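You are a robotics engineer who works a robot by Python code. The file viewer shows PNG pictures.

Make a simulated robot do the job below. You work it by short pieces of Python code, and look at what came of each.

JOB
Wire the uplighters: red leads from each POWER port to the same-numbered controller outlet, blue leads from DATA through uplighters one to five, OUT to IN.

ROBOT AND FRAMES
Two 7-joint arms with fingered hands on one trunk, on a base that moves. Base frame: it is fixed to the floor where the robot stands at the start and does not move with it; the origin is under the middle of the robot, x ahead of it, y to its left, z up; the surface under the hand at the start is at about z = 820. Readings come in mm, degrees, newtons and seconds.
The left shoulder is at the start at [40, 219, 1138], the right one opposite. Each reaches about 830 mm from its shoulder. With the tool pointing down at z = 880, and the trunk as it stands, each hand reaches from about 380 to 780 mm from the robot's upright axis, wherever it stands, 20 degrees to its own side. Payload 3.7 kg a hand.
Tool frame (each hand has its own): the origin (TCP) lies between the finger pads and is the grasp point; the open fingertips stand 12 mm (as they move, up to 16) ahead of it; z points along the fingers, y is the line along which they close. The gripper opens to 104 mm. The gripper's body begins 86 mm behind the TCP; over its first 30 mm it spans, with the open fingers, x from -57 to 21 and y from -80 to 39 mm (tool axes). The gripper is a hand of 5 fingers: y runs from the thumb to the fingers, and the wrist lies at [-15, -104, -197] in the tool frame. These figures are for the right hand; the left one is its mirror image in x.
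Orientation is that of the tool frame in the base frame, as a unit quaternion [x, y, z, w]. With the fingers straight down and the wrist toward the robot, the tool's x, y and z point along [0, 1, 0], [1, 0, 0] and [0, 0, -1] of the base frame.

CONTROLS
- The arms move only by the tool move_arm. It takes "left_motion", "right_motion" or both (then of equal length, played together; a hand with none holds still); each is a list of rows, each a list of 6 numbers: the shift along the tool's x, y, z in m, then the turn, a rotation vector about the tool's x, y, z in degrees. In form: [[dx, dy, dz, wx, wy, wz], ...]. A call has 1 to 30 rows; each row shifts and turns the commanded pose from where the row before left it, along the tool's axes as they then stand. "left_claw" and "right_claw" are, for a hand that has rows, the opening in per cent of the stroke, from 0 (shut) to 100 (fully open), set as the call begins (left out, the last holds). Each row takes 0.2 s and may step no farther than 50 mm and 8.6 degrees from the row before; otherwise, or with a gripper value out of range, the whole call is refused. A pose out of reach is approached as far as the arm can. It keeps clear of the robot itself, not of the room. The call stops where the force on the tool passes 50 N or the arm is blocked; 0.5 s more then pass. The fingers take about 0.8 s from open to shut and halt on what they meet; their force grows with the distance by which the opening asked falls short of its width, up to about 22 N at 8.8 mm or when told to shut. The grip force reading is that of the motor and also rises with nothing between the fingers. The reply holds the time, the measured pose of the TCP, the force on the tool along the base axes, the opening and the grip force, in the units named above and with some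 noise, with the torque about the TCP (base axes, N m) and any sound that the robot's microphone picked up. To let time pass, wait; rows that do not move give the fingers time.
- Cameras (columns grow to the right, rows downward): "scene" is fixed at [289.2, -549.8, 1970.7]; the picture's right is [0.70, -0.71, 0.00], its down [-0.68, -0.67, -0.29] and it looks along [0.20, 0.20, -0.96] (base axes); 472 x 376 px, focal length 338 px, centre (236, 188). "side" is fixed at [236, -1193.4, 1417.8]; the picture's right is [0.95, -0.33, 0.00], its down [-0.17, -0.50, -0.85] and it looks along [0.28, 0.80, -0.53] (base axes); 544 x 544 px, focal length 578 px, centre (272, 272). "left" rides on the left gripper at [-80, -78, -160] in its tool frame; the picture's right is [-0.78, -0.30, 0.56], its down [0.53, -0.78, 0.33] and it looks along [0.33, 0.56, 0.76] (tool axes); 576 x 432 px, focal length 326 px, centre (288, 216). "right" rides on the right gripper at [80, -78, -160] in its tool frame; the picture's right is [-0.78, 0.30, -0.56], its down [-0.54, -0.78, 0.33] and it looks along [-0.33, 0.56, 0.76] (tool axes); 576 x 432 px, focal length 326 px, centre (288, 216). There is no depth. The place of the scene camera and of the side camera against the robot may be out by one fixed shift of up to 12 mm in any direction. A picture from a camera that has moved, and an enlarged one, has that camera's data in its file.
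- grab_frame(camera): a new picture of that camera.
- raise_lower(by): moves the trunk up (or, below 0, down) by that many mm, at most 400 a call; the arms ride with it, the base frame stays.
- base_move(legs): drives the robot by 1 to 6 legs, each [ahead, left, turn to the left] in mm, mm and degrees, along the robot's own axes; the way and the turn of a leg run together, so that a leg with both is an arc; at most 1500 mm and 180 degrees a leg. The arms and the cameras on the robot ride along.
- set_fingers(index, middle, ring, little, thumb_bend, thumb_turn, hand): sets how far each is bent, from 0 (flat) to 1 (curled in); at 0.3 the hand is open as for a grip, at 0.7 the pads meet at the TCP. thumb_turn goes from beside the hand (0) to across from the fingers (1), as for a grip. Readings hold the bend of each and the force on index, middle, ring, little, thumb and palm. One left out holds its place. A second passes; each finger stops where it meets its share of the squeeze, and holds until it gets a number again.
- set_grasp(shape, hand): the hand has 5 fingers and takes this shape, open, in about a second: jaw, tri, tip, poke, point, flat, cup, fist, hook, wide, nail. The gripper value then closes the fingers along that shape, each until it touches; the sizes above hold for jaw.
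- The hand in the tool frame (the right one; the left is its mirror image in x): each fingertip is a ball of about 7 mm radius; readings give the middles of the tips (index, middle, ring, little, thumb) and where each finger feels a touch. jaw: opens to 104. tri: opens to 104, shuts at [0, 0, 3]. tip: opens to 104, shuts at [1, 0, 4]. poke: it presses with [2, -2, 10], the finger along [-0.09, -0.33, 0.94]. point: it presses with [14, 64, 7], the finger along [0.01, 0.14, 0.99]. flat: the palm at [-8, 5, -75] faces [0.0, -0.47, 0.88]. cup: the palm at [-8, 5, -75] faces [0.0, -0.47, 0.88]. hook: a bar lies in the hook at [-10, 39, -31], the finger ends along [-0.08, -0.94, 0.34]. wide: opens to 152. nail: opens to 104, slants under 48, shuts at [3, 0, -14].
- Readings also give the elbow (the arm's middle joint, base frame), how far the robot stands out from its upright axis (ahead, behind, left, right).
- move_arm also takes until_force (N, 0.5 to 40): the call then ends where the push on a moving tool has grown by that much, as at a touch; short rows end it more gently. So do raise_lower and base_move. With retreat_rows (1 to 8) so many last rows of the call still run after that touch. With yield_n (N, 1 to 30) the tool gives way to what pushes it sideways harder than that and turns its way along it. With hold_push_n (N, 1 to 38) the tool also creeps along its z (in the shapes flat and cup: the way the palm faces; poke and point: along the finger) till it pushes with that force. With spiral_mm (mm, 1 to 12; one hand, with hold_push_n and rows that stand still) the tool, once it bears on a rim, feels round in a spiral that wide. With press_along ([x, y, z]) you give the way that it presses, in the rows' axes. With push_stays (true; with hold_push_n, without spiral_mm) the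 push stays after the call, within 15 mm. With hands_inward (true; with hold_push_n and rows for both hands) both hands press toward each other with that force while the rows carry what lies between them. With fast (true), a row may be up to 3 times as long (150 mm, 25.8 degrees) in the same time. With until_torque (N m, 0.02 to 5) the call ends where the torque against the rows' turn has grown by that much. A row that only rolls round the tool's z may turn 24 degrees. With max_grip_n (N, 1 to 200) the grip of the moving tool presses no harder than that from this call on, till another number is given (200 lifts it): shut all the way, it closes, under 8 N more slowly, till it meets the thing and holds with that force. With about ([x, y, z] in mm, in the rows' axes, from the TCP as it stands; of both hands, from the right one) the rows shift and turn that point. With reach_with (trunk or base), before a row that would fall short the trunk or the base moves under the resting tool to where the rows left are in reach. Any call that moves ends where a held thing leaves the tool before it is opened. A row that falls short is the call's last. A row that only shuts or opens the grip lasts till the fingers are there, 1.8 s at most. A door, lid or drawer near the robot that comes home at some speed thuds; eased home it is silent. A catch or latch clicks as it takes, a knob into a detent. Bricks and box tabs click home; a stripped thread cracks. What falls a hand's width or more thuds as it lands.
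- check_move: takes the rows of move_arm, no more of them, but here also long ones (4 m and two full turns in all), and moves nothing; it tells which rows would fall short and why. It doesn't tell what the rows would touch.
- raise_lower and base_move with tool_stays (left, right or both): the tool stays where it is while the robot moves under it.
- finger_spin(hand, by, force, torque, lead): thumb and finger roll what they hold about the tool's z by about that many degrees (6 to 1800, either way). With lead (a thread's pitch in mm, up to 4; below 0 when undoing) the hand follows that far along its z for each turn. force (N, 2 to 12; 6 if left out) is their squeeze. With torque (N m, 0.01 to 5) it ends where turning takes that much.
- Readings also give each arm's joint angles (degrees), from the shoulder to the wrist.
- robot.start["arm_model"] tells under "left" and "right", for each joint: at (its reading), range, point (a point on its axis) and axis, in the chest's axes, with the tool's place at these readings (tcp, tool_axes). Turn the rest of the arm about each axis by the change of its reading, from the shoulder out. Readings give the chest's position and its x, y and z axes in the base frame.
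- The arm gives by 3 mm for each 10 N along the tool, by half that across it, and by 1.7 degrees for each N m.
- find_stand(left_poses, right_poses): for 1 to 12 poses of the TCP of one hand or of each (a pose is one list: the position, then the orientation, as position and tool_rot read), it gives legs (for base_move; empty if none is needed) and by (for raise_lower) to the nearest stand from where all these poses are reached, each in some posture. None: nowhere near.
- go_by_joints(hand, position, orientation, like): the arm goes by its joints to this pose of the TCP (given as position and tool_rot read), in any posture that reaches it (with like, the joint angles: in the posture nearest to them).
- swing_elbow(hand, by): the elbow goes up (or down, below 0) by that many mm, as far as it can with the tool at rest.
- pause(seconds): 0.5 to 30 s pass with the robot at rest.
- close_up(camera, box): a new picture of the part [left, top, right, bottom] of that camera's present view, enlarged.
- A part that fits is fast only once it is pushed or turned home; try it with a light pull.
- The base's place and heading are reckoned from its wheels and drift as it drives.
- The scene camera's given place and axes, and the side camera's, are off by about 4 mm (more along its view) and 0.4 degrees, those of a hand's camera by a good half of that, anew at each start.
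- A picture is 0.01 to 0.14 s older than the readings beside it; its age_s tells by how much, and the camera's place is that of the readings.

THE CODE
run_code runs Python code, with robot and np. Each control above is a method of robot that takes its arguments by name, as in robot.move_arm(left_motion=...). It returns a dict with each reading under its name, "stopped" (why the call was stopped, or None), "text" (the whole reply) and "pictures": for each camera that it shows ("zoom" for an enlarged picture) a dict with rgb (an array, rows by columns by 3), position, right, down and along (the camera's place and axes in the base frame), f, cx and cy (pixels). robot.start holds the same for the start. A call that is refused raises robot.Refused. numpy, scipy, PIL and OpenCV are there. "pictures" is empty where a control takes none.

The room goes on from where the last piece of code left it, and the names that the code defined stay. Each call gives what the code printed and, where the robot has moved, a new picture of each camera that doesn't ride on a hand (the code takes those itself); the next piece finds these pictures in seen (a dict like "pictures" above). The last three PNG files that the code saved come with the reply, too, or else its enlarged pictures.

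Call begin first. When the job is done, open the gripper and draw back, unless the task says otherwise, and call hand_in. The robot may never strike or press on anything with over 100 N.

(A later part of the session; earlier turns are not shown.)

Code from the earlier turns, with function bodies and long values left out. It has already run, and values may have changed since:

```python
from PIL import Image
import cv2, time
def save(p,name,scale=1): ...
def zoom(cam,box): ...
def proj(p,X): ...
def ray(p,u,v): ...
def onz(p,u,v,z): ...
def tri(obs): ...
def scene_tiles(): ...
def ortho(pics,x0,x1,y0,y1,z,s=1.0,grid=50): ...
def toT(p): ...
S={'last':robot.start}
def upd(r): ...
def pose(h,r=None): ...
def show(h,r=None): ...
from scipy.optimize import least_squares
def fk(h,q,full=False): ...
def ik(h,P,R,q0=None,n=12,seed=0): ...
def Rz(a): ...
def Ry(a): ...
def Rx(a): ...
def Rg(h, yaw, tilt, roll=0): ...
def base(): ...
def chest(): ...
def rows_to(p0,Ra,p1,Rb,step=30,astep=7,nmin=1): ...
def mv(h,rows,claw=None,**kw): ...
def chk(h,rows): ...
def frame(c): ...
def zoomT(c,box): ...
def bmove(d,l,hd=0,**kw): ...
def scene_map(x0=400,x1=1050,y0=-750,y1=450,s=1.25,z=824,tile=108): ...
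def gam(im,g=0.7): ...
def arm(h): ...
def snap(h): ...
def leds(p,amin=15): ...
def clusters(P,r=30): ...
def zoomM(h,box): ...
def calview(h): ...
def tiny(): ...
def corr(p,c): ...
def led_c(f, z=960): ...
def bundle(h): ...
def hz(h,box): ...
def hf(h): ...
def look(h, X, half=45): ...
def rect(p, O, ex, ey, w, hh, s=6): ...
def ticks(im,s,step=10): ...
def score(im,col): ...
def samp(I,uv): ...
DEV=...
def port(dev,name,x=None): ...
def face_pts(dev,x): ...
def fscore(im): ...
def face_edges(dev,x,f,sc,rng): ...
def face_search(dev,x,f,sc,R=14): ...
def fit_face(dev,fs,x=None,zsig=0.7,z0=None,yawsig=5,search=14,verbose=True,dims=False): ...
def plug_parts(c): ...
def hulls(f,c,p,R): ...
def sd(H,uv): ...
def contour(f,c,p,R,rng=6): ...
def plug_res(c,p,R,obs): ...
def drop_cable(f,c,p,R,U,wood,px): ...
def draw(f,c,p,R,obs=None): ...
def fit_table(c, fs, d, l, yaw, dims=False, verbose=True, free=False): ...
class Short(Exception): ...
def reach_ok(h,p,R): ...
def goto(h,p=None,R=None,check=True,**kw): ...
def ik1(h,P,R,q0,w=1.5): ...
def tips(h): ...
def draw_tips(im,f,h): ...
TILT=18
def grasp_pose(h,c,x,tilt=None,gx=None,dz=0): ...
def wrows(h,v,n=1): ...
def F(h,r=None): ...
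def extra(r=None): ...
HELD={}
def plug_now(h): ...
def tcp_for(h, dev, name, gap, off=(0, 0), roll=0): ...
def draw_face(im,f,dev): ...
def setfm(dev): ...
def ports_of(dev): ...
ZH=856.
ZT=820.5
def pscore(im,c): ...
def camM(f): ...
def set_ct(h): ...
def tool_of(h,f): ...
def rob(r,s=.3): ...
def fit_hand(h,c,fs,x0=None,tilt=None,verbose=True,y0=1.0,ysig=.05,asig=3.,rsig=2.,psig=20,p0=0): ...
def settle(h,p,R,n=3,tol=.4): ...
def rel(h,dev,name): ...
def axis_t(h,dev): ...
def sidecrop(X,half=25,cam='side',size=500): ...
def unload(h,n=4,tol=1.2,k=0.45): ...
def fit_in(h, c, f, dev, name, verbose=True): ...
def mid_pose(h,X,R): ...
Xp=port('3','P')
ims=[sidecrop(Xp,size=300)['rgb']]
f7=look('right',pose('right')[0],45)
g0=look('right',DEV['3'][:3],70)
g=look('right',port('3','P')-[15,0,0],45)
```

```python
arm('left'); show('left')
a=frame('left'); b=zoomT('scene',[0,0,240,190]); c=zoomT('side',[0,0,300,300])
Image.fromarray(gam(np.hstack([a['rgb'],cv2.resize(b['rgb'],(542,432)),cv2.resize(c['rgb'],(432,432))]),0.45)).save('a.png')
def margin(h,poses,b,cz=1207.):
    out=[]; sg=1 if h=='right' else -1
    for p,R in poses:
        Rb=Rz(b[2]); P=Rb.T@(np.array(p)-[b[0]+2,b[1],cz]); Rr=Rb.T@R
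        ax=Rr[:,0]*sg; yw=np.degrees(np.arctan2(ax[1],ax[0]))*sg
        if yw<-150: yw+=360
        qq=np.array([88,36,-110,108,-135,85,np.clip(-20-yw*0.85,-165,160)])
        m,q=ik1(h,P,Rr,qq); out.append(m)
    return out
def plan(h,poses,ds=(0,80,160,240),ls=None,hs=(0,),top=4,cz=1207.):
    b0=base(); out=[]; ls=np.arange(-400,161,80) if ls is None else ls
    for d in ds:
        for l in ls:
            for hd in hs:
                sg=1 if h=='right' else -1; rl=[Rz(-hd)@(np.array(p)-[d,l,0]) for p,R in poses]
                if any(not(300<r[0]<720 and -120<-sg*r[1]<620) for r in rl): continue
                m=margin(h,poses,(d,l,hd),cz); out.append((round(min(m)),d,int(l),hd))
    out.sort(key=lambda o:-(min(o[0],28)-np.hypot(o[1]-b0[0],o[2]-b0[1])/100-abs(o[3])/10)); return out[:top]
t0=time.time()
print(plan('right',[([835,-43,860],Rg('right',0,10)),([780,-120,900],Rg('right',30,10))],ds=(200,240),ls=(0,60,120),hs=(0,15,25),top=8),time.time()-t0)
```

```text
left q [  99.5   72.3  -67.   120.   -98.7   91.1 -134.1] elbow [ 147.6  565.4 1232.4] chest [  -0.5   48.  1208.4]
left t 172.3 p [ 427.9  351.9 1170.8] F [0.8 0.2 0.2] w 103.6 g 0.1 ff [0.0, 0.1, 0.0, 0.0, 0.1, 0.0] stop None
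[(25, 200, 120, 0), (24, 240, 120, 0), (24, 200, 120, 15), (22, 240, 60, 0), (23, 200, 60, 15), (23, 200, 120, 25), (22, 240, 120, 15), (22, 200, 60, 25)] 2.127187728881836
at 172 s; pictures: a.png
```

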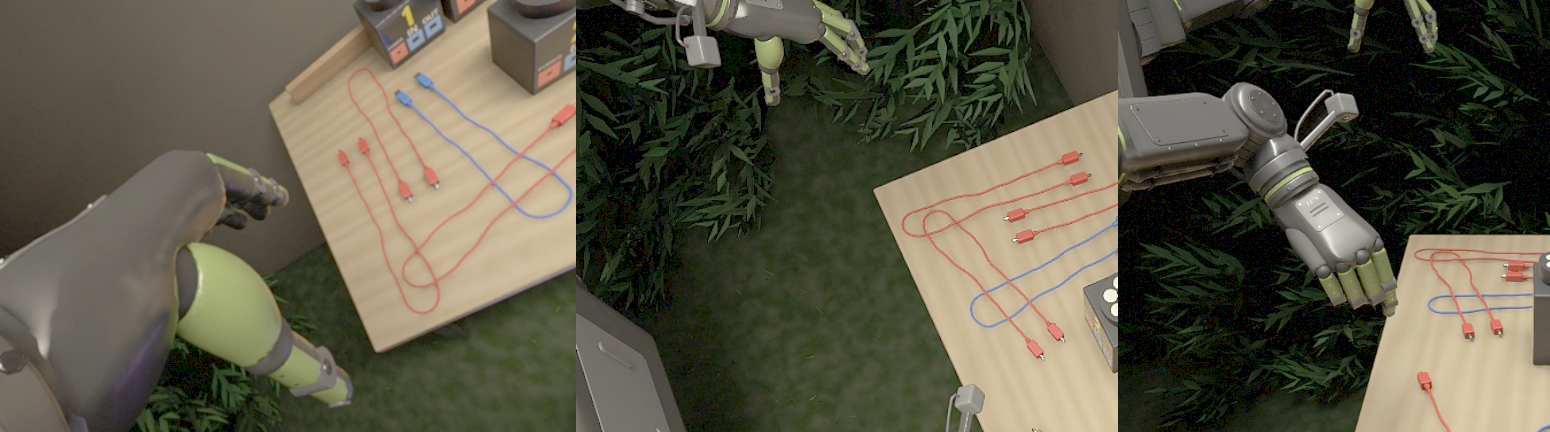

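```python
print('foot',onz(toT(robot.grab_frame(camera='left')['pictures']['left']),450,335,20))
GX=18.
def settle(h,p,R,n=4,tol=.7):
    goto(h,p,R)
    for i in range(n):
        e=p-pose(h)[0]
        if np.linalg.norm(e)<tol: break
        mv(h,wrows(h,np.clip(e*0.65,-8,8)))
    return pose(h)[0]-p
def hover(h,c,d,l,yaw,tilt=18,dz=55,claw=27):
    x=np.array([d,l,yaw]); p,R=grasp_pose(h,c,x,tilt,dz=dz)
    goto(h,[p[0],p[1],max(p[2],min(pose(h)[0][2],p[2]+60))],R,claw=claw); goto(h,p,R)
    f=look(h,[d,l,830],60); x,(pp,RR)=fit_table(c,[f],d,l,yaw); S['px']=x
    return x,draw_tips(draw(f,c,pp,RR),f,h)
def grab(h,c,x,tilt=18,lift=40,gx=None,push=2.5):
    p,R=grasp_pose(h,c,x,tilt,gx,dz=16); goto(h,p,R)
    f=look(h,[x[0],x[1],826],45); x2,(pp,RR)=fit_table(c,[f],*x[:3])
    if np.hypot(*(x2[:2]-x[:2]))>5 or abs(x2[2]-x[2])>6: 
        Image.fromarray(draw(f,c,pp,RR)).save('a.png'); raise Exception('fits disagree')
    x=x2; p,R=grasp_pose(h,c,x,tilt,gx,dz=6); e=settle(h,p,R,n=2,tol=1.0)
    r=mv(h,wrows(h,[0,0,-9],9),until_force=push); z1=pose(h)[0][2]; st=r['stopped'] is not None
    r=mv(h,[[0]*6]*2); fz=F(h)[2]
    if fz>1.5: r=mv(h,wrows(h,[0,0,min(2,(fz-0.8)*0.35)])+[[0]*6]*2)
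    print('touch',st,'z',round(z1,1),'fz',fz.round(1),'->',F(h).round(1),'mid',pose(h)[0]+pose(h)[1]@[0,0,3.6],'err',(pose(h)[0]-p)[:2])
    r=mv(h,[[0]*6],claw=0); w=r[h+'_gripper_width']; f1=look(h,pose(h)[0],45); S['f1']=f1; S['zg']=(pose(h)[0]+pose(h)[1]@[0,0,3.6])[2]
    r=mv(h,wrows(h,[0,0,lift],max(2,int(lift/8)))); print('width',w,r[h+'_gripper_width'],extra())
    f2=look(h,pose(h)[0],45); fit_hand(h,c,[f1],tilt=tilt,psig=.5); p,R=fit_hand(h,c,[f2],tilt=tilt,psig=3)
    return np.hstack([draw(f,c,pp,RR),draw(f2,c,p,R)])
x,im=hover('right','r',500,-97,103,tilt=10)
im2=grab('right','r',x,tilt=10)
Image.fromarray(gam(np.hstack([im,im2]),.8)).save('a.png')
```

```text
foot [490.3 435.   20. ]
plug r [495.94, -93.64, 107.59, 0.02, 0.0, 0.0] n 122 mad 0.35
plug r [495.56, -98.1, 106.2, 1.38, 0.0, 0.0] n 153 mad 0.36
touch True z 833.1 fz 0.7 -> [-0.2  0.2  0.7] mid [ 497.5 -103.   829.6] err [ 0.8 -0.8]
width 13.7 8.5 []
held [17.0, 1.0, -4.8, 1.0, -0.0, 2.6] n 157 mad 0.35
held [17.0, 1.0, -6.5, 3.2, -1.8, 2.1] n 139 mad 0.24
at 182 s; pictures: scene, side, a.png
```

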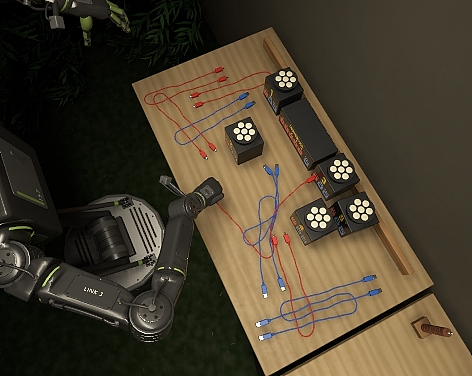

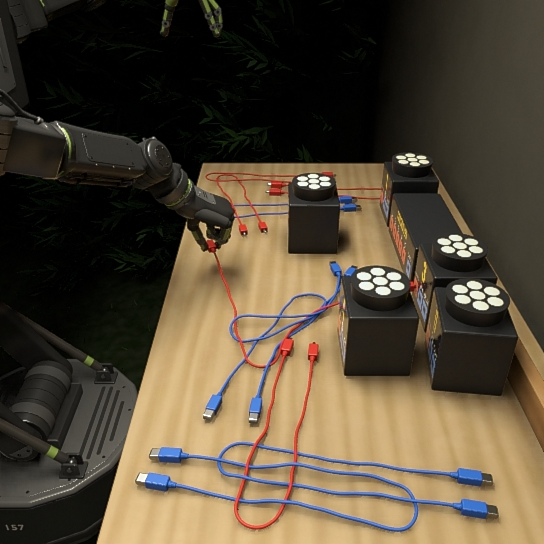

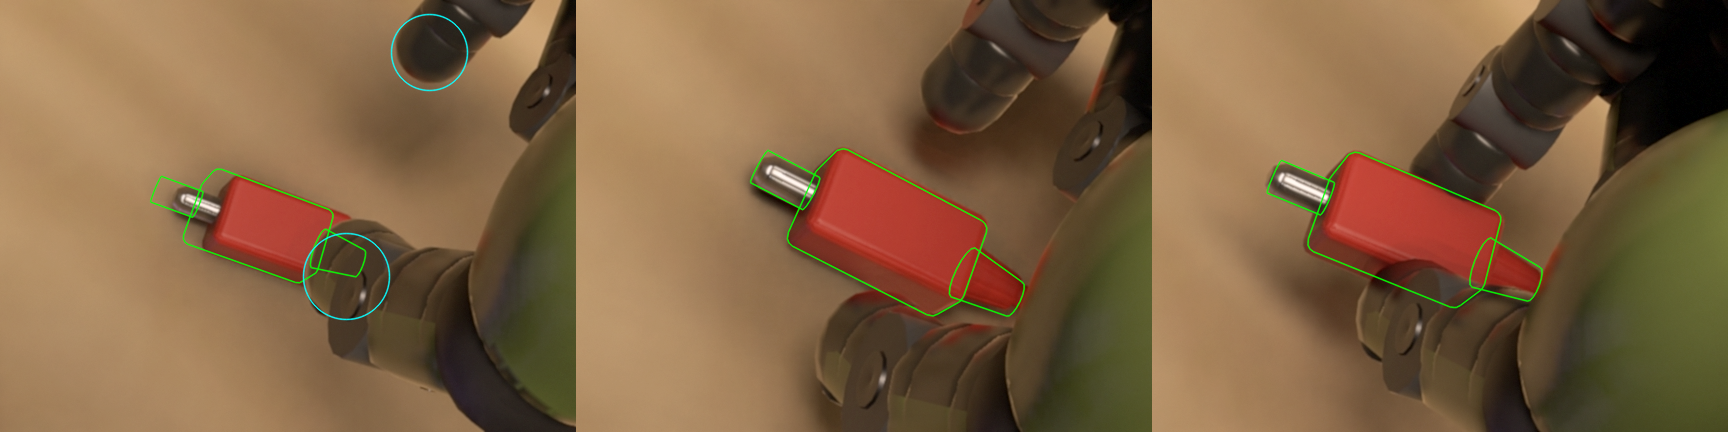

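```python
def put_down(h,claw=27,up=25):
    p,R=pose(h); mid=p+R@[0,0,3.6]; dz=mid[2]-(ZT+18)
    if dz>1: mv(h,wrows(h,[0,0,-dz],max(2,int(dz/10))))
    r=mv(h,wrows(h,[0,0,-14],14),until_force=2.5)
    r=mv(h,[[0]*6]*4,claw=claw); r=mv(h,wrows(h,[0,0,up],4)); HELD.pop(h,None)
def grab(h,c,x,tilt=18,lift=40,gx=None,push=3.5):
    p,R=grasp_pose(h,c,x,tilt,gx,dz=16); goto(h,p,R)
    f=look(h,[x[0],x[1],826],45); x2,(pp,RR)=fit_table(c,[f],*x[:3])
    if np.hypot(*(x2[:2]-x[:2]))>6 or abs(x2[2]-x[2])>6: 
        Image.fromarray(draw(f,c,pp,RR)).save('a.png'); raise Exception('fits disagree')
    x=x2; p,R=grasp_pose(h,c,x,tilt,gx,dz=6); e=settle(h,p,R,n=2,tol=1.0)
    r=mv(h,wrows(h,[0,0,-9],9),until_force=2.5); z1=pose(h)[0][2]; st=r['stopped'] is not None
    dn=list(map(float,pose(h)[1].T@[0,0,-1]))
    r=mv(h,[[0]*6]*4,hold_push_n=push,press_along=dn); mid=pose(h)[0]+pose(h)[1]@[0,0,3.6]
    print('touch',st,'z',round(z1,1),'F',F(h).round(1),'mid',mid,'err',(pose(h)[0]-p)[:2])
    if mid[2]>ZT+12: raise Exception('fingers stand high')
    r=mv(h,[[0]*6]*9,claw=0,hold_push_n=push,press_along=dn); w=r[h+'_gripper_width']; S['zg']=(pose(h)[0]+pose(h)[1]@[0,0,3.6])[2]
    f1=look(h,pose(h)[0],45); S['f1']=f1
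    r=mv(h,wrows(h,[0,0,lift],max(2,int(lift/8)))); print('zg',S['zg'].round(1),'width',w,r[h+'_gripper_width'],extra())
    f2=look(h,pose(h)[0],45); fit_hand(h,c,[f1],tilt=tilt,psig=.5); p,R=fit_hand(h,c,[f2],tilt=tilt,psig=3)
    return np.hstack([draw(f,c,pp,RR),draw(f2,c,p,R)])
put_down('right',up=14)
f=look('right',[496,-98,826],45); x,_=fit_table('r',[f],496,-98,106)
im2=grab('right','r',x,tilt=10)
Image.fromarray(gam(im2,.8)).save('a.png')
```

```text
plug r [493.89, -97.79, 110.9, 2.2, 0.0, 0.0] n 145 mad 0.24
plug r [494.64, -98.05, 110.89, 2.38, 0.0, 0.0] n 145 mad 0.31
touch True z 832.8 F [-0.7  0.3  3.4] mid [ 496.8 -101.8  828.9] err [0.6 0.3]
zg 827.7 width 10.4 12.2 []
held [18.7, 1.0, -2.9, 4.6, -0.0, 1.0] n 142 mad 0.21
held [18.5, 1.0, -3.0, -4.0, 1.0, 1.2] n 139 mad 0.27
at 199 s; pictures: scene, side, a.png
```

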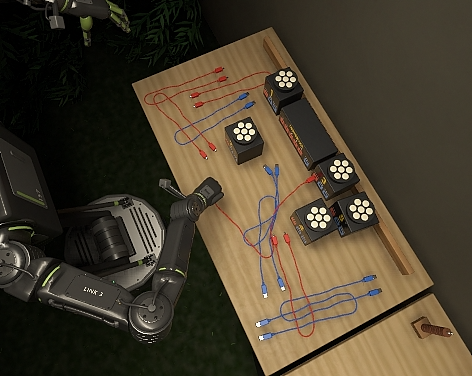

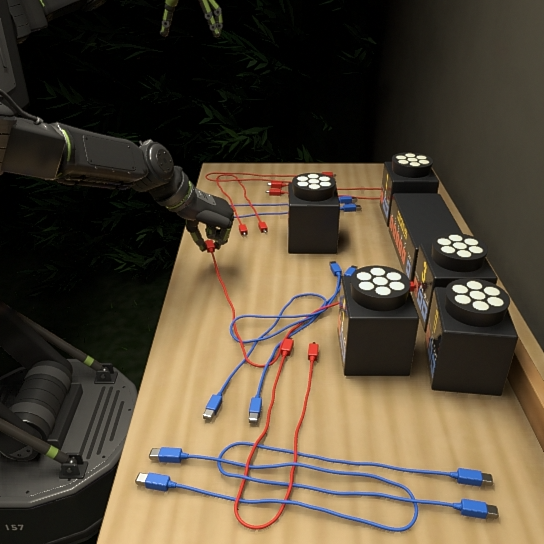

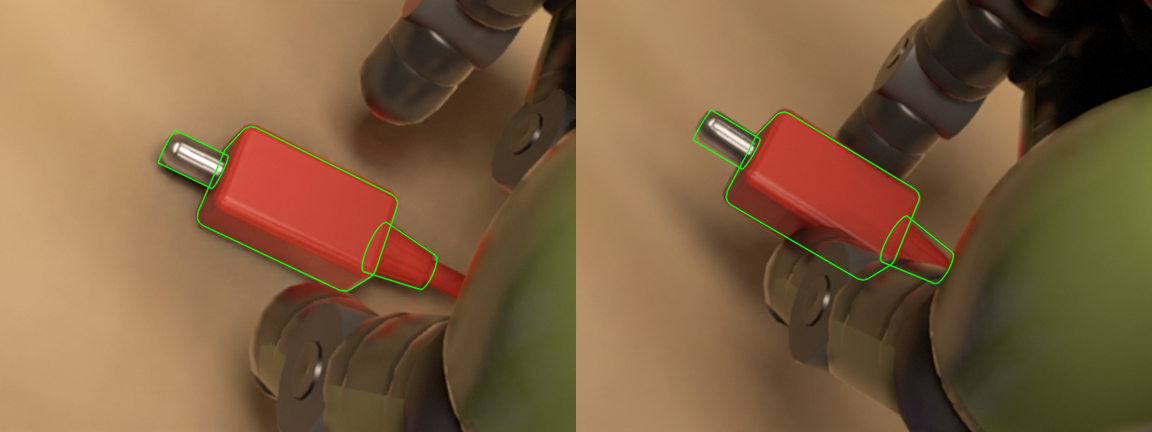

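```python
def shifted(f,s):
    g=dict(f); g['position']=f['position']+f['right']*s[0]+f['down']*s[1]; return g
def find_shift(f,c,p,R,rad=16):
    sc,_=pscore(f['rgb'],c); m=(sc>0.33).astype(np.float32); px=f['f']/((p-f['position'])@f['along'])
    T=np.zeros(m.shape,np.uint8)
    for H in hulls(f,c,p,R)[:2]: cv2.fillPoly(T,[np.round(H.points[H.vertices]).astype(np.int32)],1)
    K=T.astype(np.float32)-0.7*(cv2.dilate(T,np.ones((int(4*px)|1,)*2,np.uint8))-T)
    from scipy.signal import fftconvolve
    C=fftconvolve(m,K[::-1,::-1],'same'); cy,cx=np.array(m.shape)//2; k=int(rad*px); W=C[cy-k:cy+k+1,cx-k:cx+k+1]; j=np.unravel_index(W.argmax(),W.shape)
    return -np.array([j[1]-k,j[0]-k])/px
def fit_hand2(h,c,f,ext,tilt,y0=1.0,ysig=.3,x0=None,verbose=True):
    sg=1 if h=='right' else -1
    pT,RTool=tool_of(h,f); Rn=RTool@Rg(h,0,tilt).T; mid=pT+RTool@np.array([0,0,3.6])
    def P(x):
        R=Rn@Rz(x[3])@Ry(-x[4])@Rx(x[5]); return mid+R@np.array([x[0],x[1],x[2]]),R
    x=HELD[h]['x'].copy() if x0 is None else np.array(x0,float)
    x=np.r_[x,np.concatenate([find_shift(e,c,*P(x)) for e in ext])]
    for rng in (4,3,2):
        p,R=P(x); o0=drop_cable(f,c,p,R,*contour(f,c,p,R,rng)); oe=[]
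        for i,e in enumerate(ext):
            g=shifted(e,x[6+2*i:8+2*i]); oe.append(drop_cable(g,c,p,R,*contour(g,c,p,R,rng))[1:])
        def res(y):
            obs=[o0]+[(shifted(e,y[6+2*i:8+2*i]),)+oe[i] for i,e in enumerate(ext)]
            return np.r_[rob(plug_res(c,*P(y),obs)),(y[1]-y0*sg)/ysig,y[3]/10,y[5]/8,(y[2]+2.5)/1.5,y[4]/20]
        s=least_squares(res,x,max_nfev=25); x=s.x
    p,R=P(x); HELD[h]=dict(c=c,x=x[:6],p=RTool.T@(p-pT),R=RTool.T@R,tilt=tilt)
    if verbose: print('held2',np.round(x,1).tolist(),'n',len(s.fun),'mad',np.median(np.abs(s.fun)).round(2))
    ims=[draw(f,c,p,R)]+[cv2.resize(draw(shifted(e,x[6+2*i:8+2*i]),c,p,R),(432,432)) for i,e in enumerate(ext)]
    return np.hstack(ims)
goto('right',[510,-120,890],Rg('right',60,10)); goto('right',[520,-130,890],Rg('right',0,10)); arm('right'); show('right')
f2=look('right',pose('right')[0],45); fit_hand('right','r',[f2],tilt=10,psig=3)
e=sidecrop(plug_now('right')[0]-[10,0,0],40)
im=fit_hand2('right','r',f2,[e],10); Image.fromarray(gam(np.hstack([im,cv2.resize(e['rgb'],(432,432))]),.8)).save('a.png')
```

```text
right q [  82.3   22.4 -102.4   86.1 -119.5  105.1  -21.7] elbow [ 333.6 -275.9 1159.9] chest [   0.    49.7 1205.9]
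right t 204.0 p [ 522.  -131.7  888.7] F [ 0.7 -0.1 -0.4] w 11.6 g 9.2 ff [8.3, 0.0, 0.0, 0.0, 8.2, 0.0] stop None
held [17.1, 1.0, -5.5, 2.6, -1.6, 1.6] n 146 mad 0.21
held2 [17.1, 1.1, -4.4, 4.3, 1.4, 7.9, -0.5, 6.8] n 279 mad 0.15
at 204 s; pictures: scene, side, a.png
```

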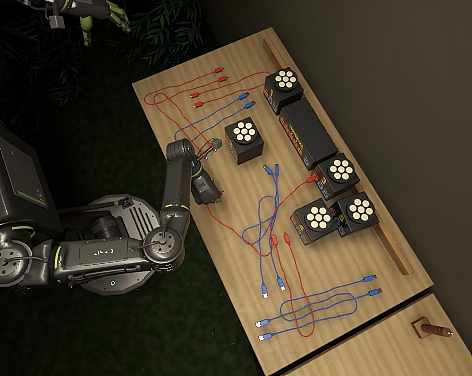

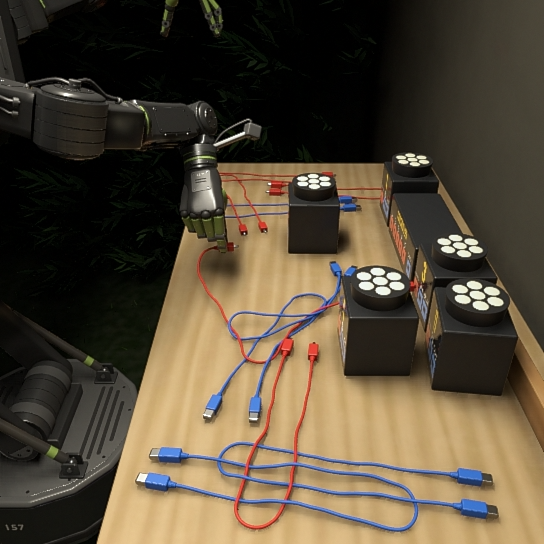

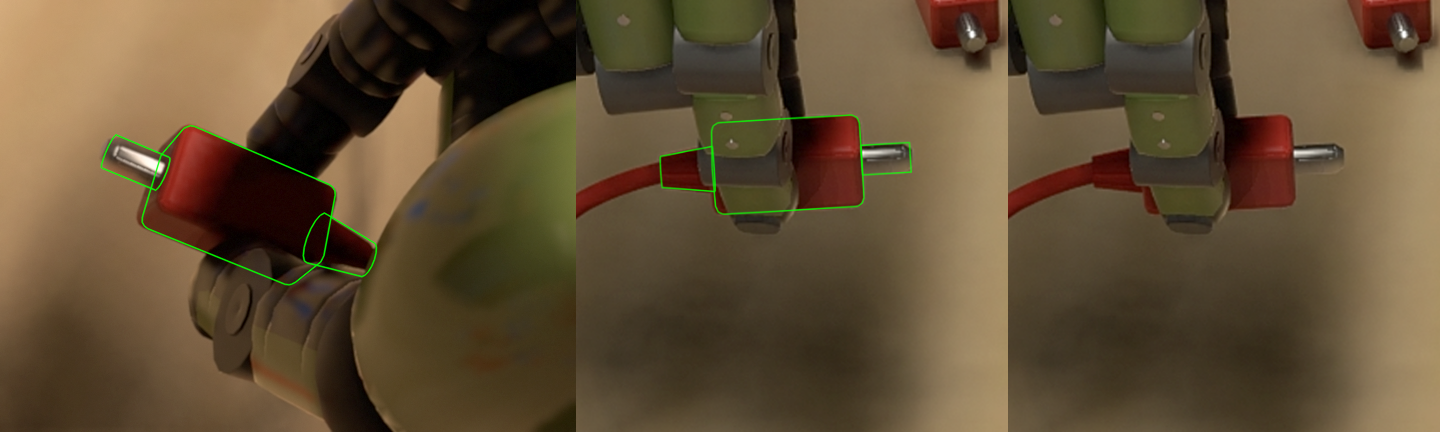

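```python
r=mv('right',[[0]*6]*6,claw=0); show('right'); print(extra(),r['right_fingertips'])
f2=look('right',pose('right')[0],45); e=sidecrop(plug_now('right')[0]-[10,0,0],40)
im=fit_hand2('right','r',f2,[e],10); Image.fromarray(gam(np.hstack([im,cv2.resize(e['rgb'],(432,432))]),.8)).save('a.png')
print([k for k in r.keys() if k.startswith('right')])
```

```text
right t 205.7 p [ 521.6 -131.8  889.1] F [ 0.   0.2 -0.4] w 10.6 g 9.9 ff [8.9, 0.0, 0.1, 0.0, 8.5, 0.0] stop None
[] [[0.5, 12.5, 4.3], [-9.3, -3.1, -58.8], [-25.5, -3.7, -65.6], [-37.0, -5.2, -71.0], [1.2, -12.9, 3.8]]
held2 [18.0, 1.1, -3.5, 2.0, 2.5, 8.2, 0.0, 5.5] n 285 mad 0.17
['right_position', 'right_tool_rot', 'right_contact_force', 'right_mean force', 'right_torque', 'right_gripper_width', 'right_grip_force', 'right_shape', 'right_bend', 'right_finger forces', 'right_fingertips', 'right_touch', 'right_joint angles', 'right_elbow', "right joints allow a turn about the tool's z of"]
at 206 s; pictures: scene, side, a.png
```

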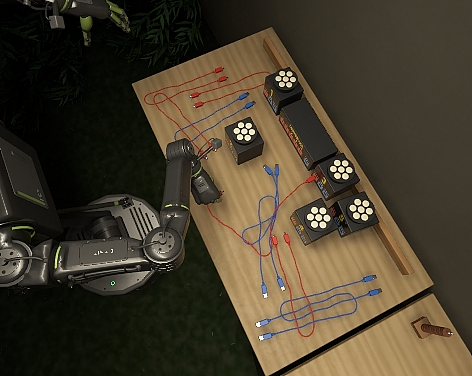

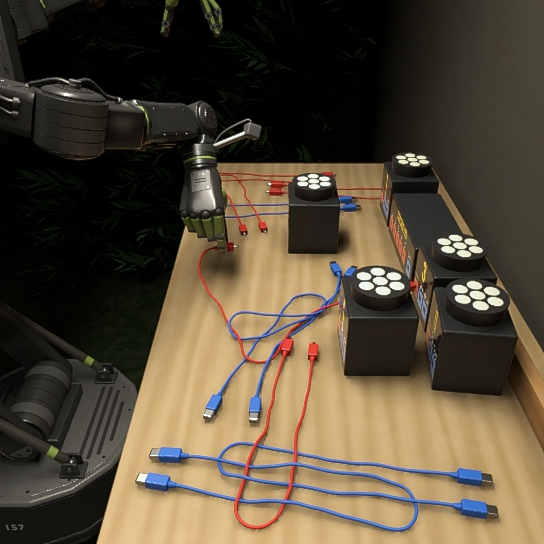

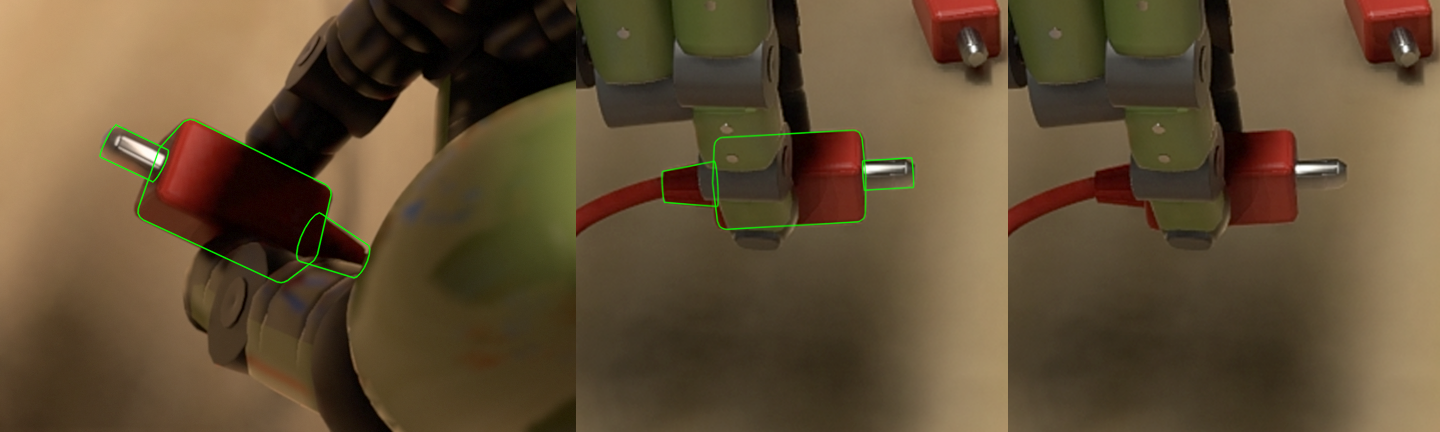

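```python
print(r['right_touch'])
r=mv('right',[[0]*6]*6,claw=1,max_grip_n=20); show('right'); print(extra(),r['right_fingertips'],r['right_touch'])
r=mv('right',[[0]*6]*6,claw=0,max_grip_n=200); show('right'); print(extra(),r['right_fingertips'],r['right_touch'])
f2=look('right',pose('right')[0],45); e=sidecrop(plug_now('right')[0]-[10,0,0],40)
im=fit_hand2('right','r',f2,[e],10); Image.fromarray(gam(im,.8)).save('a.png')
```

```text
[[0.5, 8.0, 3.9], None, None, None, [1.2, -6.8, 3.0]]
right t 207.1 p [ 521.7 -131.6  889.1] F [-0.3 -0.7  0.5] w 11.1 g 9.1 ff [8.2, 0.0, 0.1, 0.0, 8.2, 0.0] stop None
[] [[0.5, 12.5, 4.3], [-9.3, -3.1, -58.8], [-25.5, -3.7, -65.6], [-37.0, -5.2, -71.0], [1.2, -12.9, 3.8]] [[0.3, 7.8, 3.9], None, None, None, [0.6, -7.5, 3.2]]
right t 208.5 p [ 521.6 -131.7  889.1] F [ 0.7  0.1 -0.1] w 11.1 g 9.9 ff [8.4, 0.1, 0.0, 0.0, 8.4, 0.1] stop None
[] [[0.5, 12.5, 4.3], [-9.3, -3.1, -58.8], [-25.5, -3.7, -65.6], [-37.0, -5.2, -71.0], [1.2, -12.9, 3.8]] [[0.7, 7.7, 3.4], None, None, None, [0.7, -6.6, 2.5]]
held2 [17.5, 1.1, -3.6, 2.2, 2.7, 10.4, -0.3, 5.6] n 300 mad 0.17
at 209 s; pictures: scene, side, a.png
```

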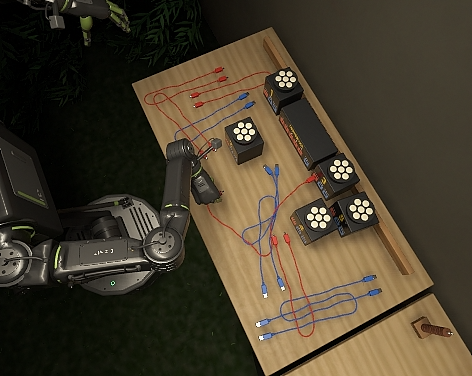

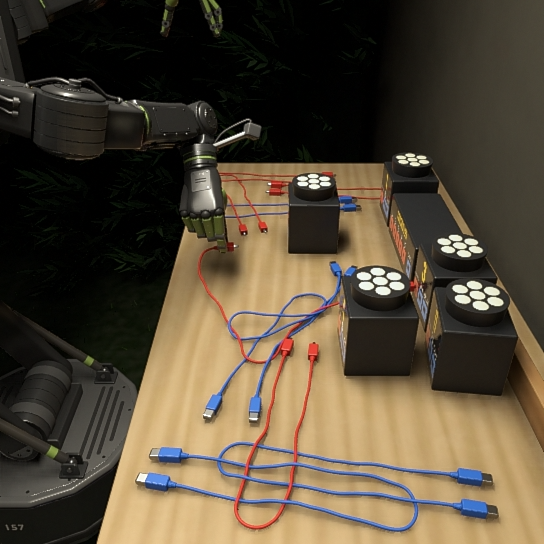

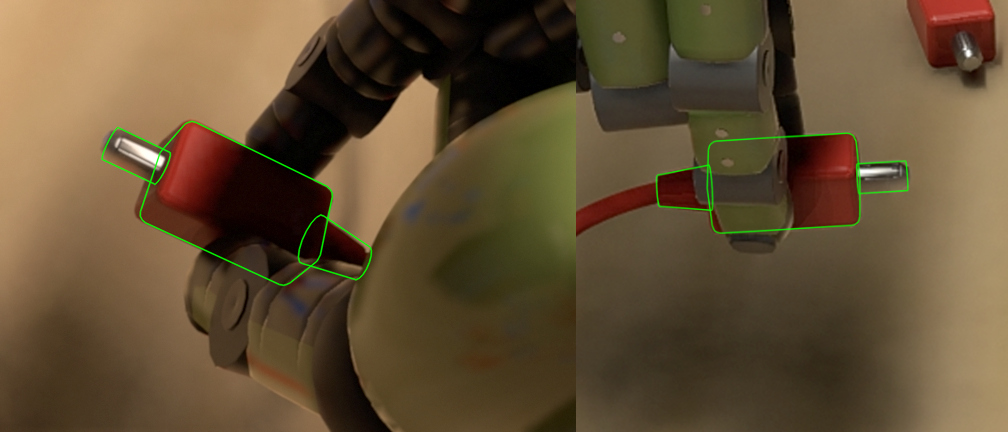

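```python
goto('right',[510,-215,890]); bmove(230,100,0); show('right')
goto('right',[770,-130,885],Rg('right',40,10)); arm('right')
g1=look('right',port('C','4'),85); DEV['C']=fit_face('C',[g1],zsig=1.5,z0=ZH)
f2=look('right',pose('right')[0],45); old=HELD['right']; p,R=fit_hand('right','r',[f2],x0=old['x'],tilt=10,psig=1,p0=old['x'][4],rsig=8)
Image.fromarray(gam(np.hstack([draw_face(g1['rgb'].copy(),g1,'C'),draw(f2,'r',p,R),hf('right')['rgb']]),.8)).save('a.png')
```

```text
base [242.2  98.3  -0.3] None
right t 212.3 p [ 751.  -164.9  890.4] F [-0.4 -1.1  0.2] w 12.9 g 10.2 ff [9.0, 0.0, 0.0, 0.1, 9.1, 0.0] stop None
right q [  88.3   41.2 -112.8  104.1 -135.6   78.7  -50.7] elbow [ 531.5 -317.8 1195.7] chest [ 244.2   98.1 1209. ]
face C [864.35, -45.45, 855.24, -0.46] n 126 mad 0.04
held [17.5, 1.0, -4.0, 0.7, 2.5, 11.1] n 180 mad 0.18
at 214 s; pictures: scene, side, a.png
```

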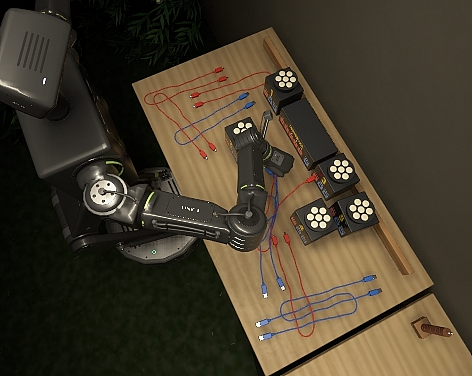

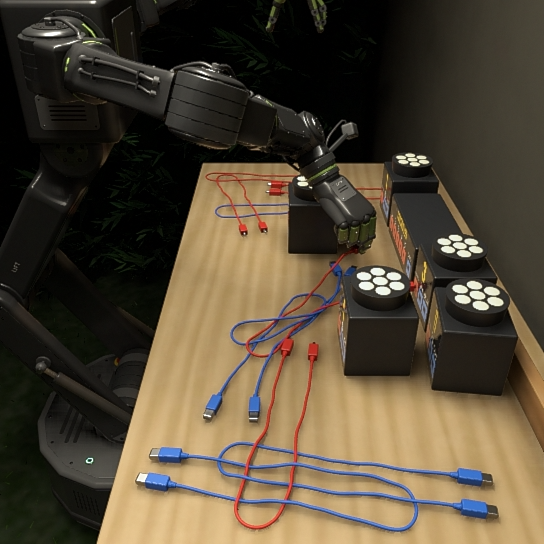

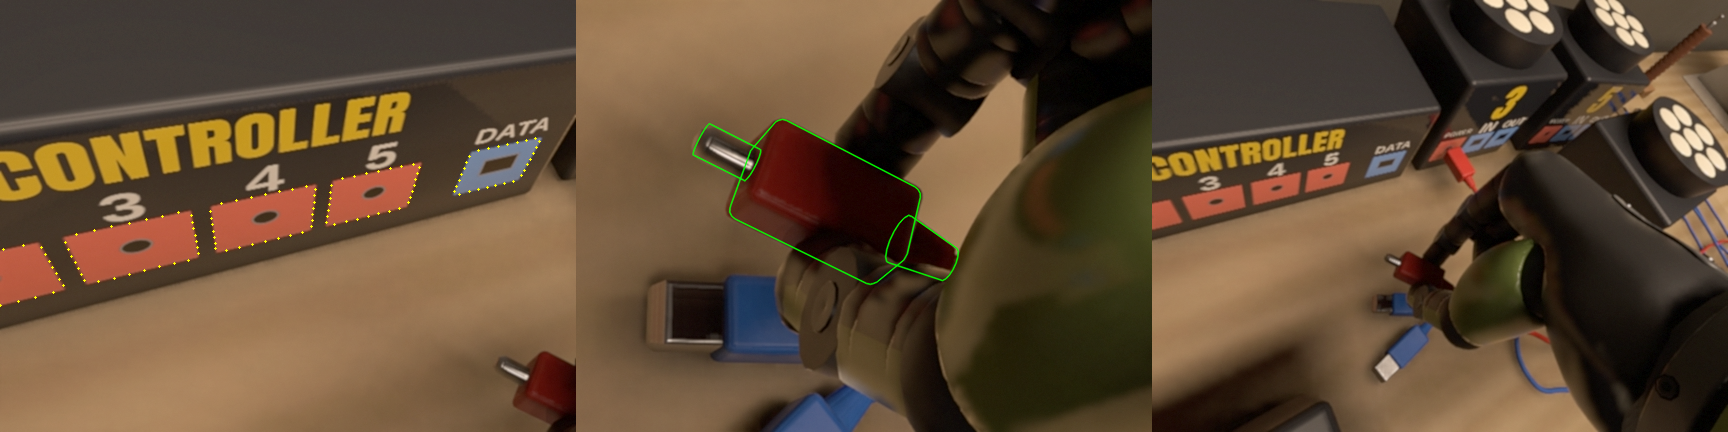

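```python
rl=HELD['right']['x'][5]
p,R=tcp_for('right','C','3',8,roll=rl); goto('right',p+[-10,-70,10],R)
r=goto('right',p,R,step=6,until_force=4); print(r['stopped']); print(settle('right',p,R)); arm('right')
f2=look('right',pose('right')[0],45); old=HELD['right']; pp,RR=fit_hand('right','r',[f2],x0=old['x'],tilt=10,psig=1,p0=old['x'][4],rsig=8)
print('rel',rel('right','C','3'))
e=sidecrop(port('C','3')-[50,0,-30],100); e2=sidecrop(port('C','3')-[10,0,0],25)
Image.fromarray(gam(np.hstack([draw(f2,'r',pp,RR),e['rgb'][34:466],e2['rgb'][34:466]]),.8)).save('a.png')
```

```text
None
[ 0.9 -0.5  0.2]
right q [  79.9    6.6 -104.    54.4 -117.4   97.4  -34.7] elbow [ 591.3 -140.  1148.9] chest [ 244.1   98.8 1208.5]
held [17.8, 1.0, -4.1, 3.5, 2.2, 12.8] n 219 mad 0.2
rel [-7.   0.8 -0.1]
at 221 s; pictures: scene, side, a.png
```

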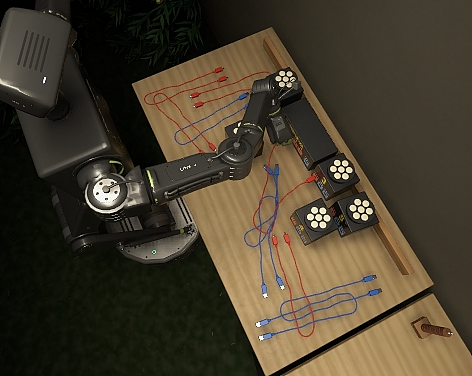

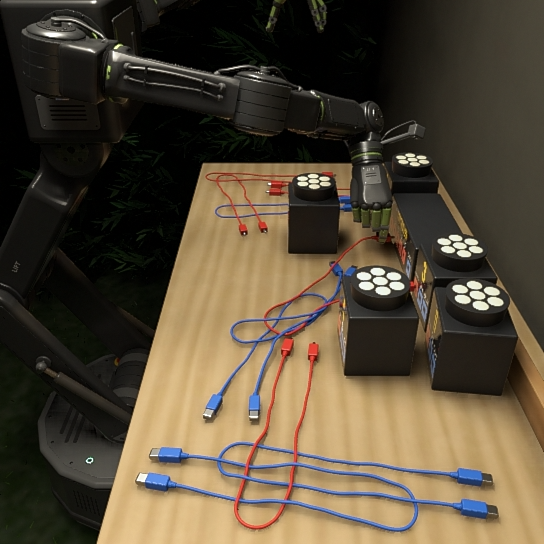

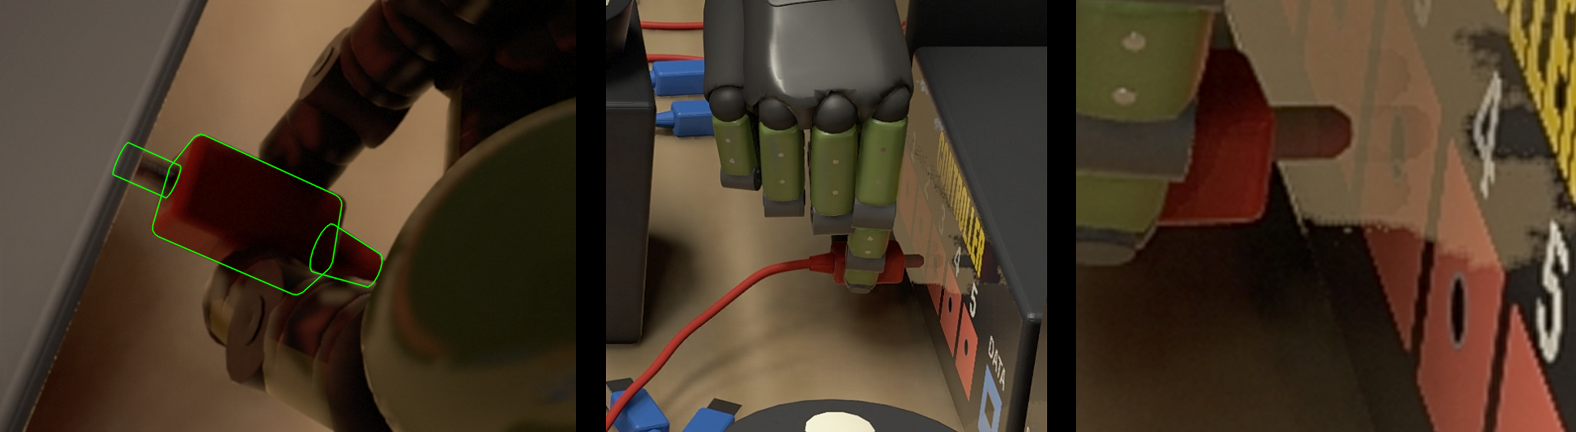

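```python
def stretch(im):
    im=im.astype(float); lo,hi=np.percentile(im,1),np.percentile(im,99); return np.clip(255*((im-lo).clip(0)/(hi-lo))**0.7,0,255).astype(np.uint8)
e2=sidecrop(port('C','4')+[-5,5,0],40,size=900); im=stretch(e2['rgb'])
for n in ['2','3','4','5','DATA']:
    u,v=proj(e2,port('C',n)); cv2.drawMarker(im,(int(u),int(v)),(0,255,0),0,14,1); print(n,u,v)
p,R=plug_now('right'); u,v=proj(e2,p+R[:,0]*9); cv2.drawMarker(im,(int(u),int(v)),(0,255,255),0,14,1); print(u,v)
Image.fromarray(im).save('a.png')
```

```text
2 388.6228054419539 122.28280036910166
3 451.1880997696835 295.9356814189423
4 516.8647740833994 478.2243421676254
5 585.8908405499442 669.8093964417302
DATA 687.7884189337356 952.6308591788613
372.13115910543456 292.3242885482141
at 221 s; pictures: a.png
```

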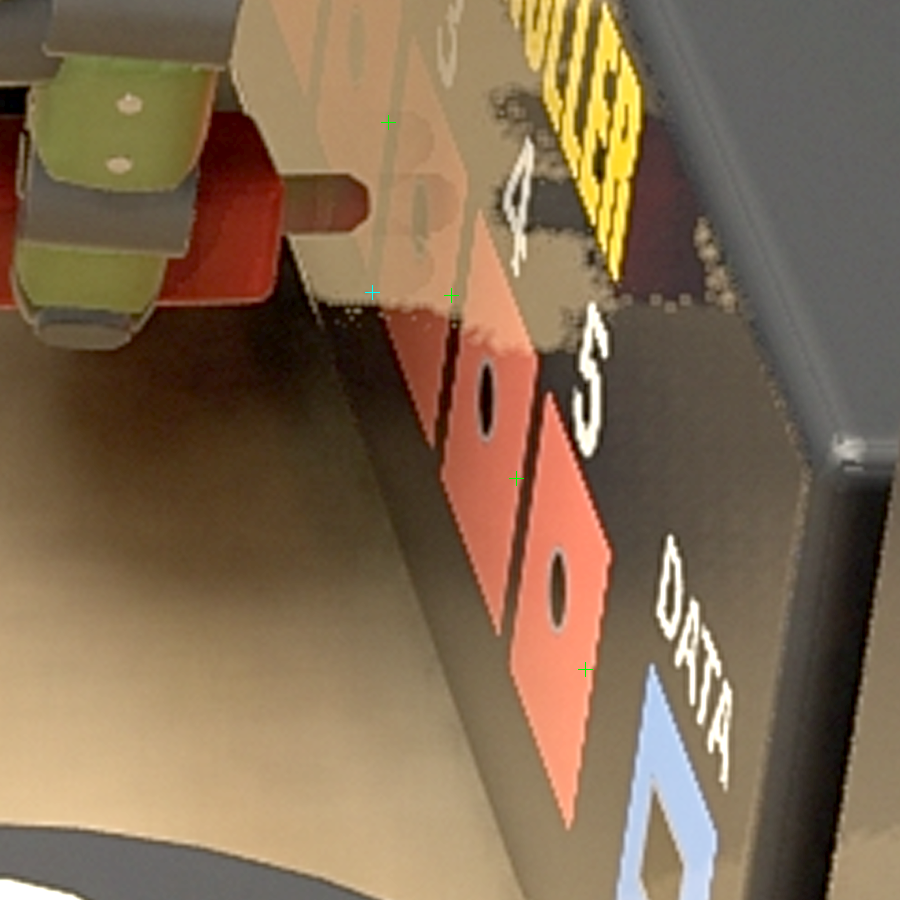

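```python
r=mv('right',wrows('right',[0,-0.8,-0.9]))
ims=[]
for i in range(14):
    r=mv('right',wrows('right',[1.5,0,0],2)+[[0]*6]*2); print(i,'rel',rel('right','C','3'),'F',F('right'),r['right_gripper_width'],r['right_grip_force'],extra())
    ims.append(stretch(sidecrop(port('C','3')+[-8,0,7],16,size=256)['rgb']))
    if F('right')[0]<-7 or r['stopped']: break
while len(ims)%6: ims.append(ims[0]*0)
Image.fromarray(np.vstack([np.hstack(ims[i:i+6]) for i in range(0,len(ims),6)])).save('a.png')
```

```text
0 rel [-6.  -0.9 -1.7] F [ 0.  -0.1 -0.5] 13.0 10.4 []
1 rel [-6.9  0.2 -1.7] F [-0.4 -0.1 -0.2] 13.0 10.1 []
2 rel [-3.4 -0.2 -2.2] F [-0.5 -0.2 -0.2] 11.7 9.5 []
3 rel [-2.1  0.9 -1.4] F [ 0.1 -0.2 -0.3] 11.7 9.2 []
4 rel [-1.6 -0.9 -3.1] F [-1.2 -0.2  0. ] 11.6 9.6 []
5 rel [ 0.3  0.8 -3.3] F [-3.4 -0.5  0. ] 11.0 16.7 []
6 rel [ 0.9 -0.2 -1.6] F [-2.6  0.5 -0.4] 11.3 19.6 []
7 rel [ 2.9  0.4 -1.1] F [-3.2  1.5  0.2] 10.1 22.0 []
8 rel [ 3.3  0.5 -1.1] F [-4.5  1.4  0.6] 10.1 21.9 []
9 rel [ 2.7  2.  -3.6] F [-8.8  1.   1.4] 10.1 21.9 []
at 232 s; pictures: scene, side, a.png
```

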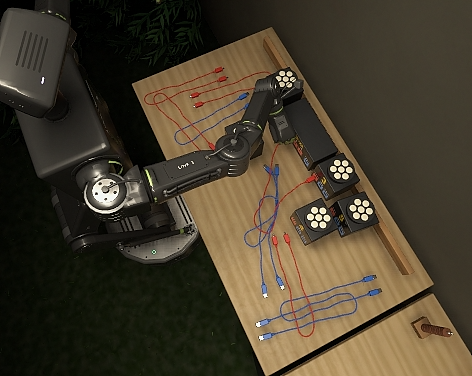

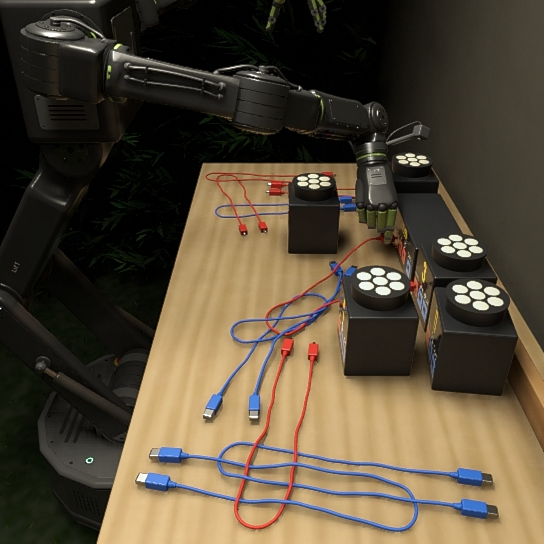

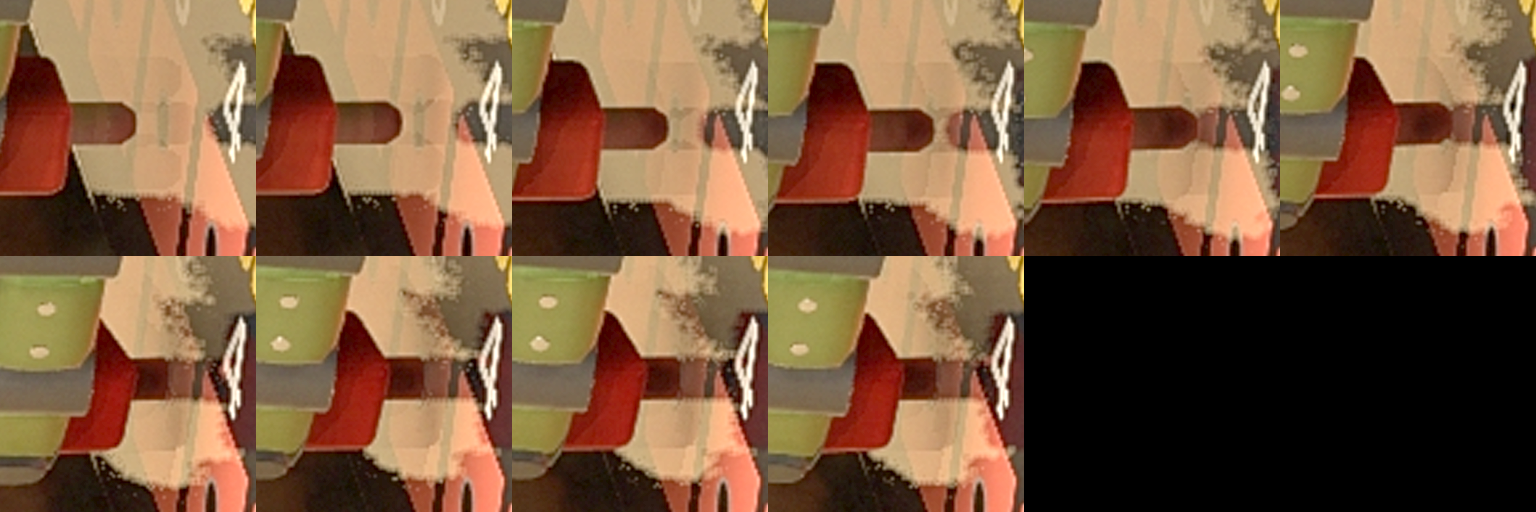

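```python
def pull_test(h,dev,fmax=4.):
    ax=Rz(DEV[dev][3])[:,0]; unload(h,n=2); p0=pose(h)[0]; out=[]
    for i in range(4):
        mv(h,wrows(h,-ax*1.4,2)+[[0]*6]*2); out.append((round(float((pose(h)[0]-p0)@ax),1),round(float(F(h)@ax),1)))
        if F(h)@ax>fmax-0.7: break
    print('pull',out); ok=out[-1][1]>2.2
    if ok: unload(h,n=2)
    return ok
print(pull_test('right','C'))
r=mv('right',[[0]*6]*4,claw=22); show('right')
r=mv('right',wrows('right',[-3,0,28],4),until_force=5); print(r['stopped'])
goto('right',pose('right')[0]+[0,-85,0],step=10); goto('right',[770,-140,900],Rg('right',40,10))
g1=look('right',port('C','4'),85); DEV['C']=fit_face('C',[g1],zsig=1.5,z0=ZH,search=4); g=look('right',port('C','3')-[15,0,0],45); x,(p,R)=fit_in('right','r',g,'C','3')
Image.fromarray(gam(np.hstack([draw(g,'r',p,R),hf('right')['rgb']]),.8)).save('a.png')
```

```text
pull [(-0.4, 1.9), (-1.9, 0.0), (-2.5, -0.0), (-4.4, -0.2)]
False
right t 240.3 p [832.6 -47.  861.4] F [ 0.7 -0.6 -0.1] w 23.0 g 0.0 ff [0.1, 0.1, 0.0, 0.0, 0.1, 0.1] stop None
None
face C [865.21, -43.28, 855.84, -0.35] n 122 mad 0.05
in port C 3 gap,l,z,yaw,pitch,roll [5.1, -0.1, -0.0, 1.8, 0.0, -0.3] n 19 mad 0.23
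at 246 s; pictures: scene, side, a.png
```

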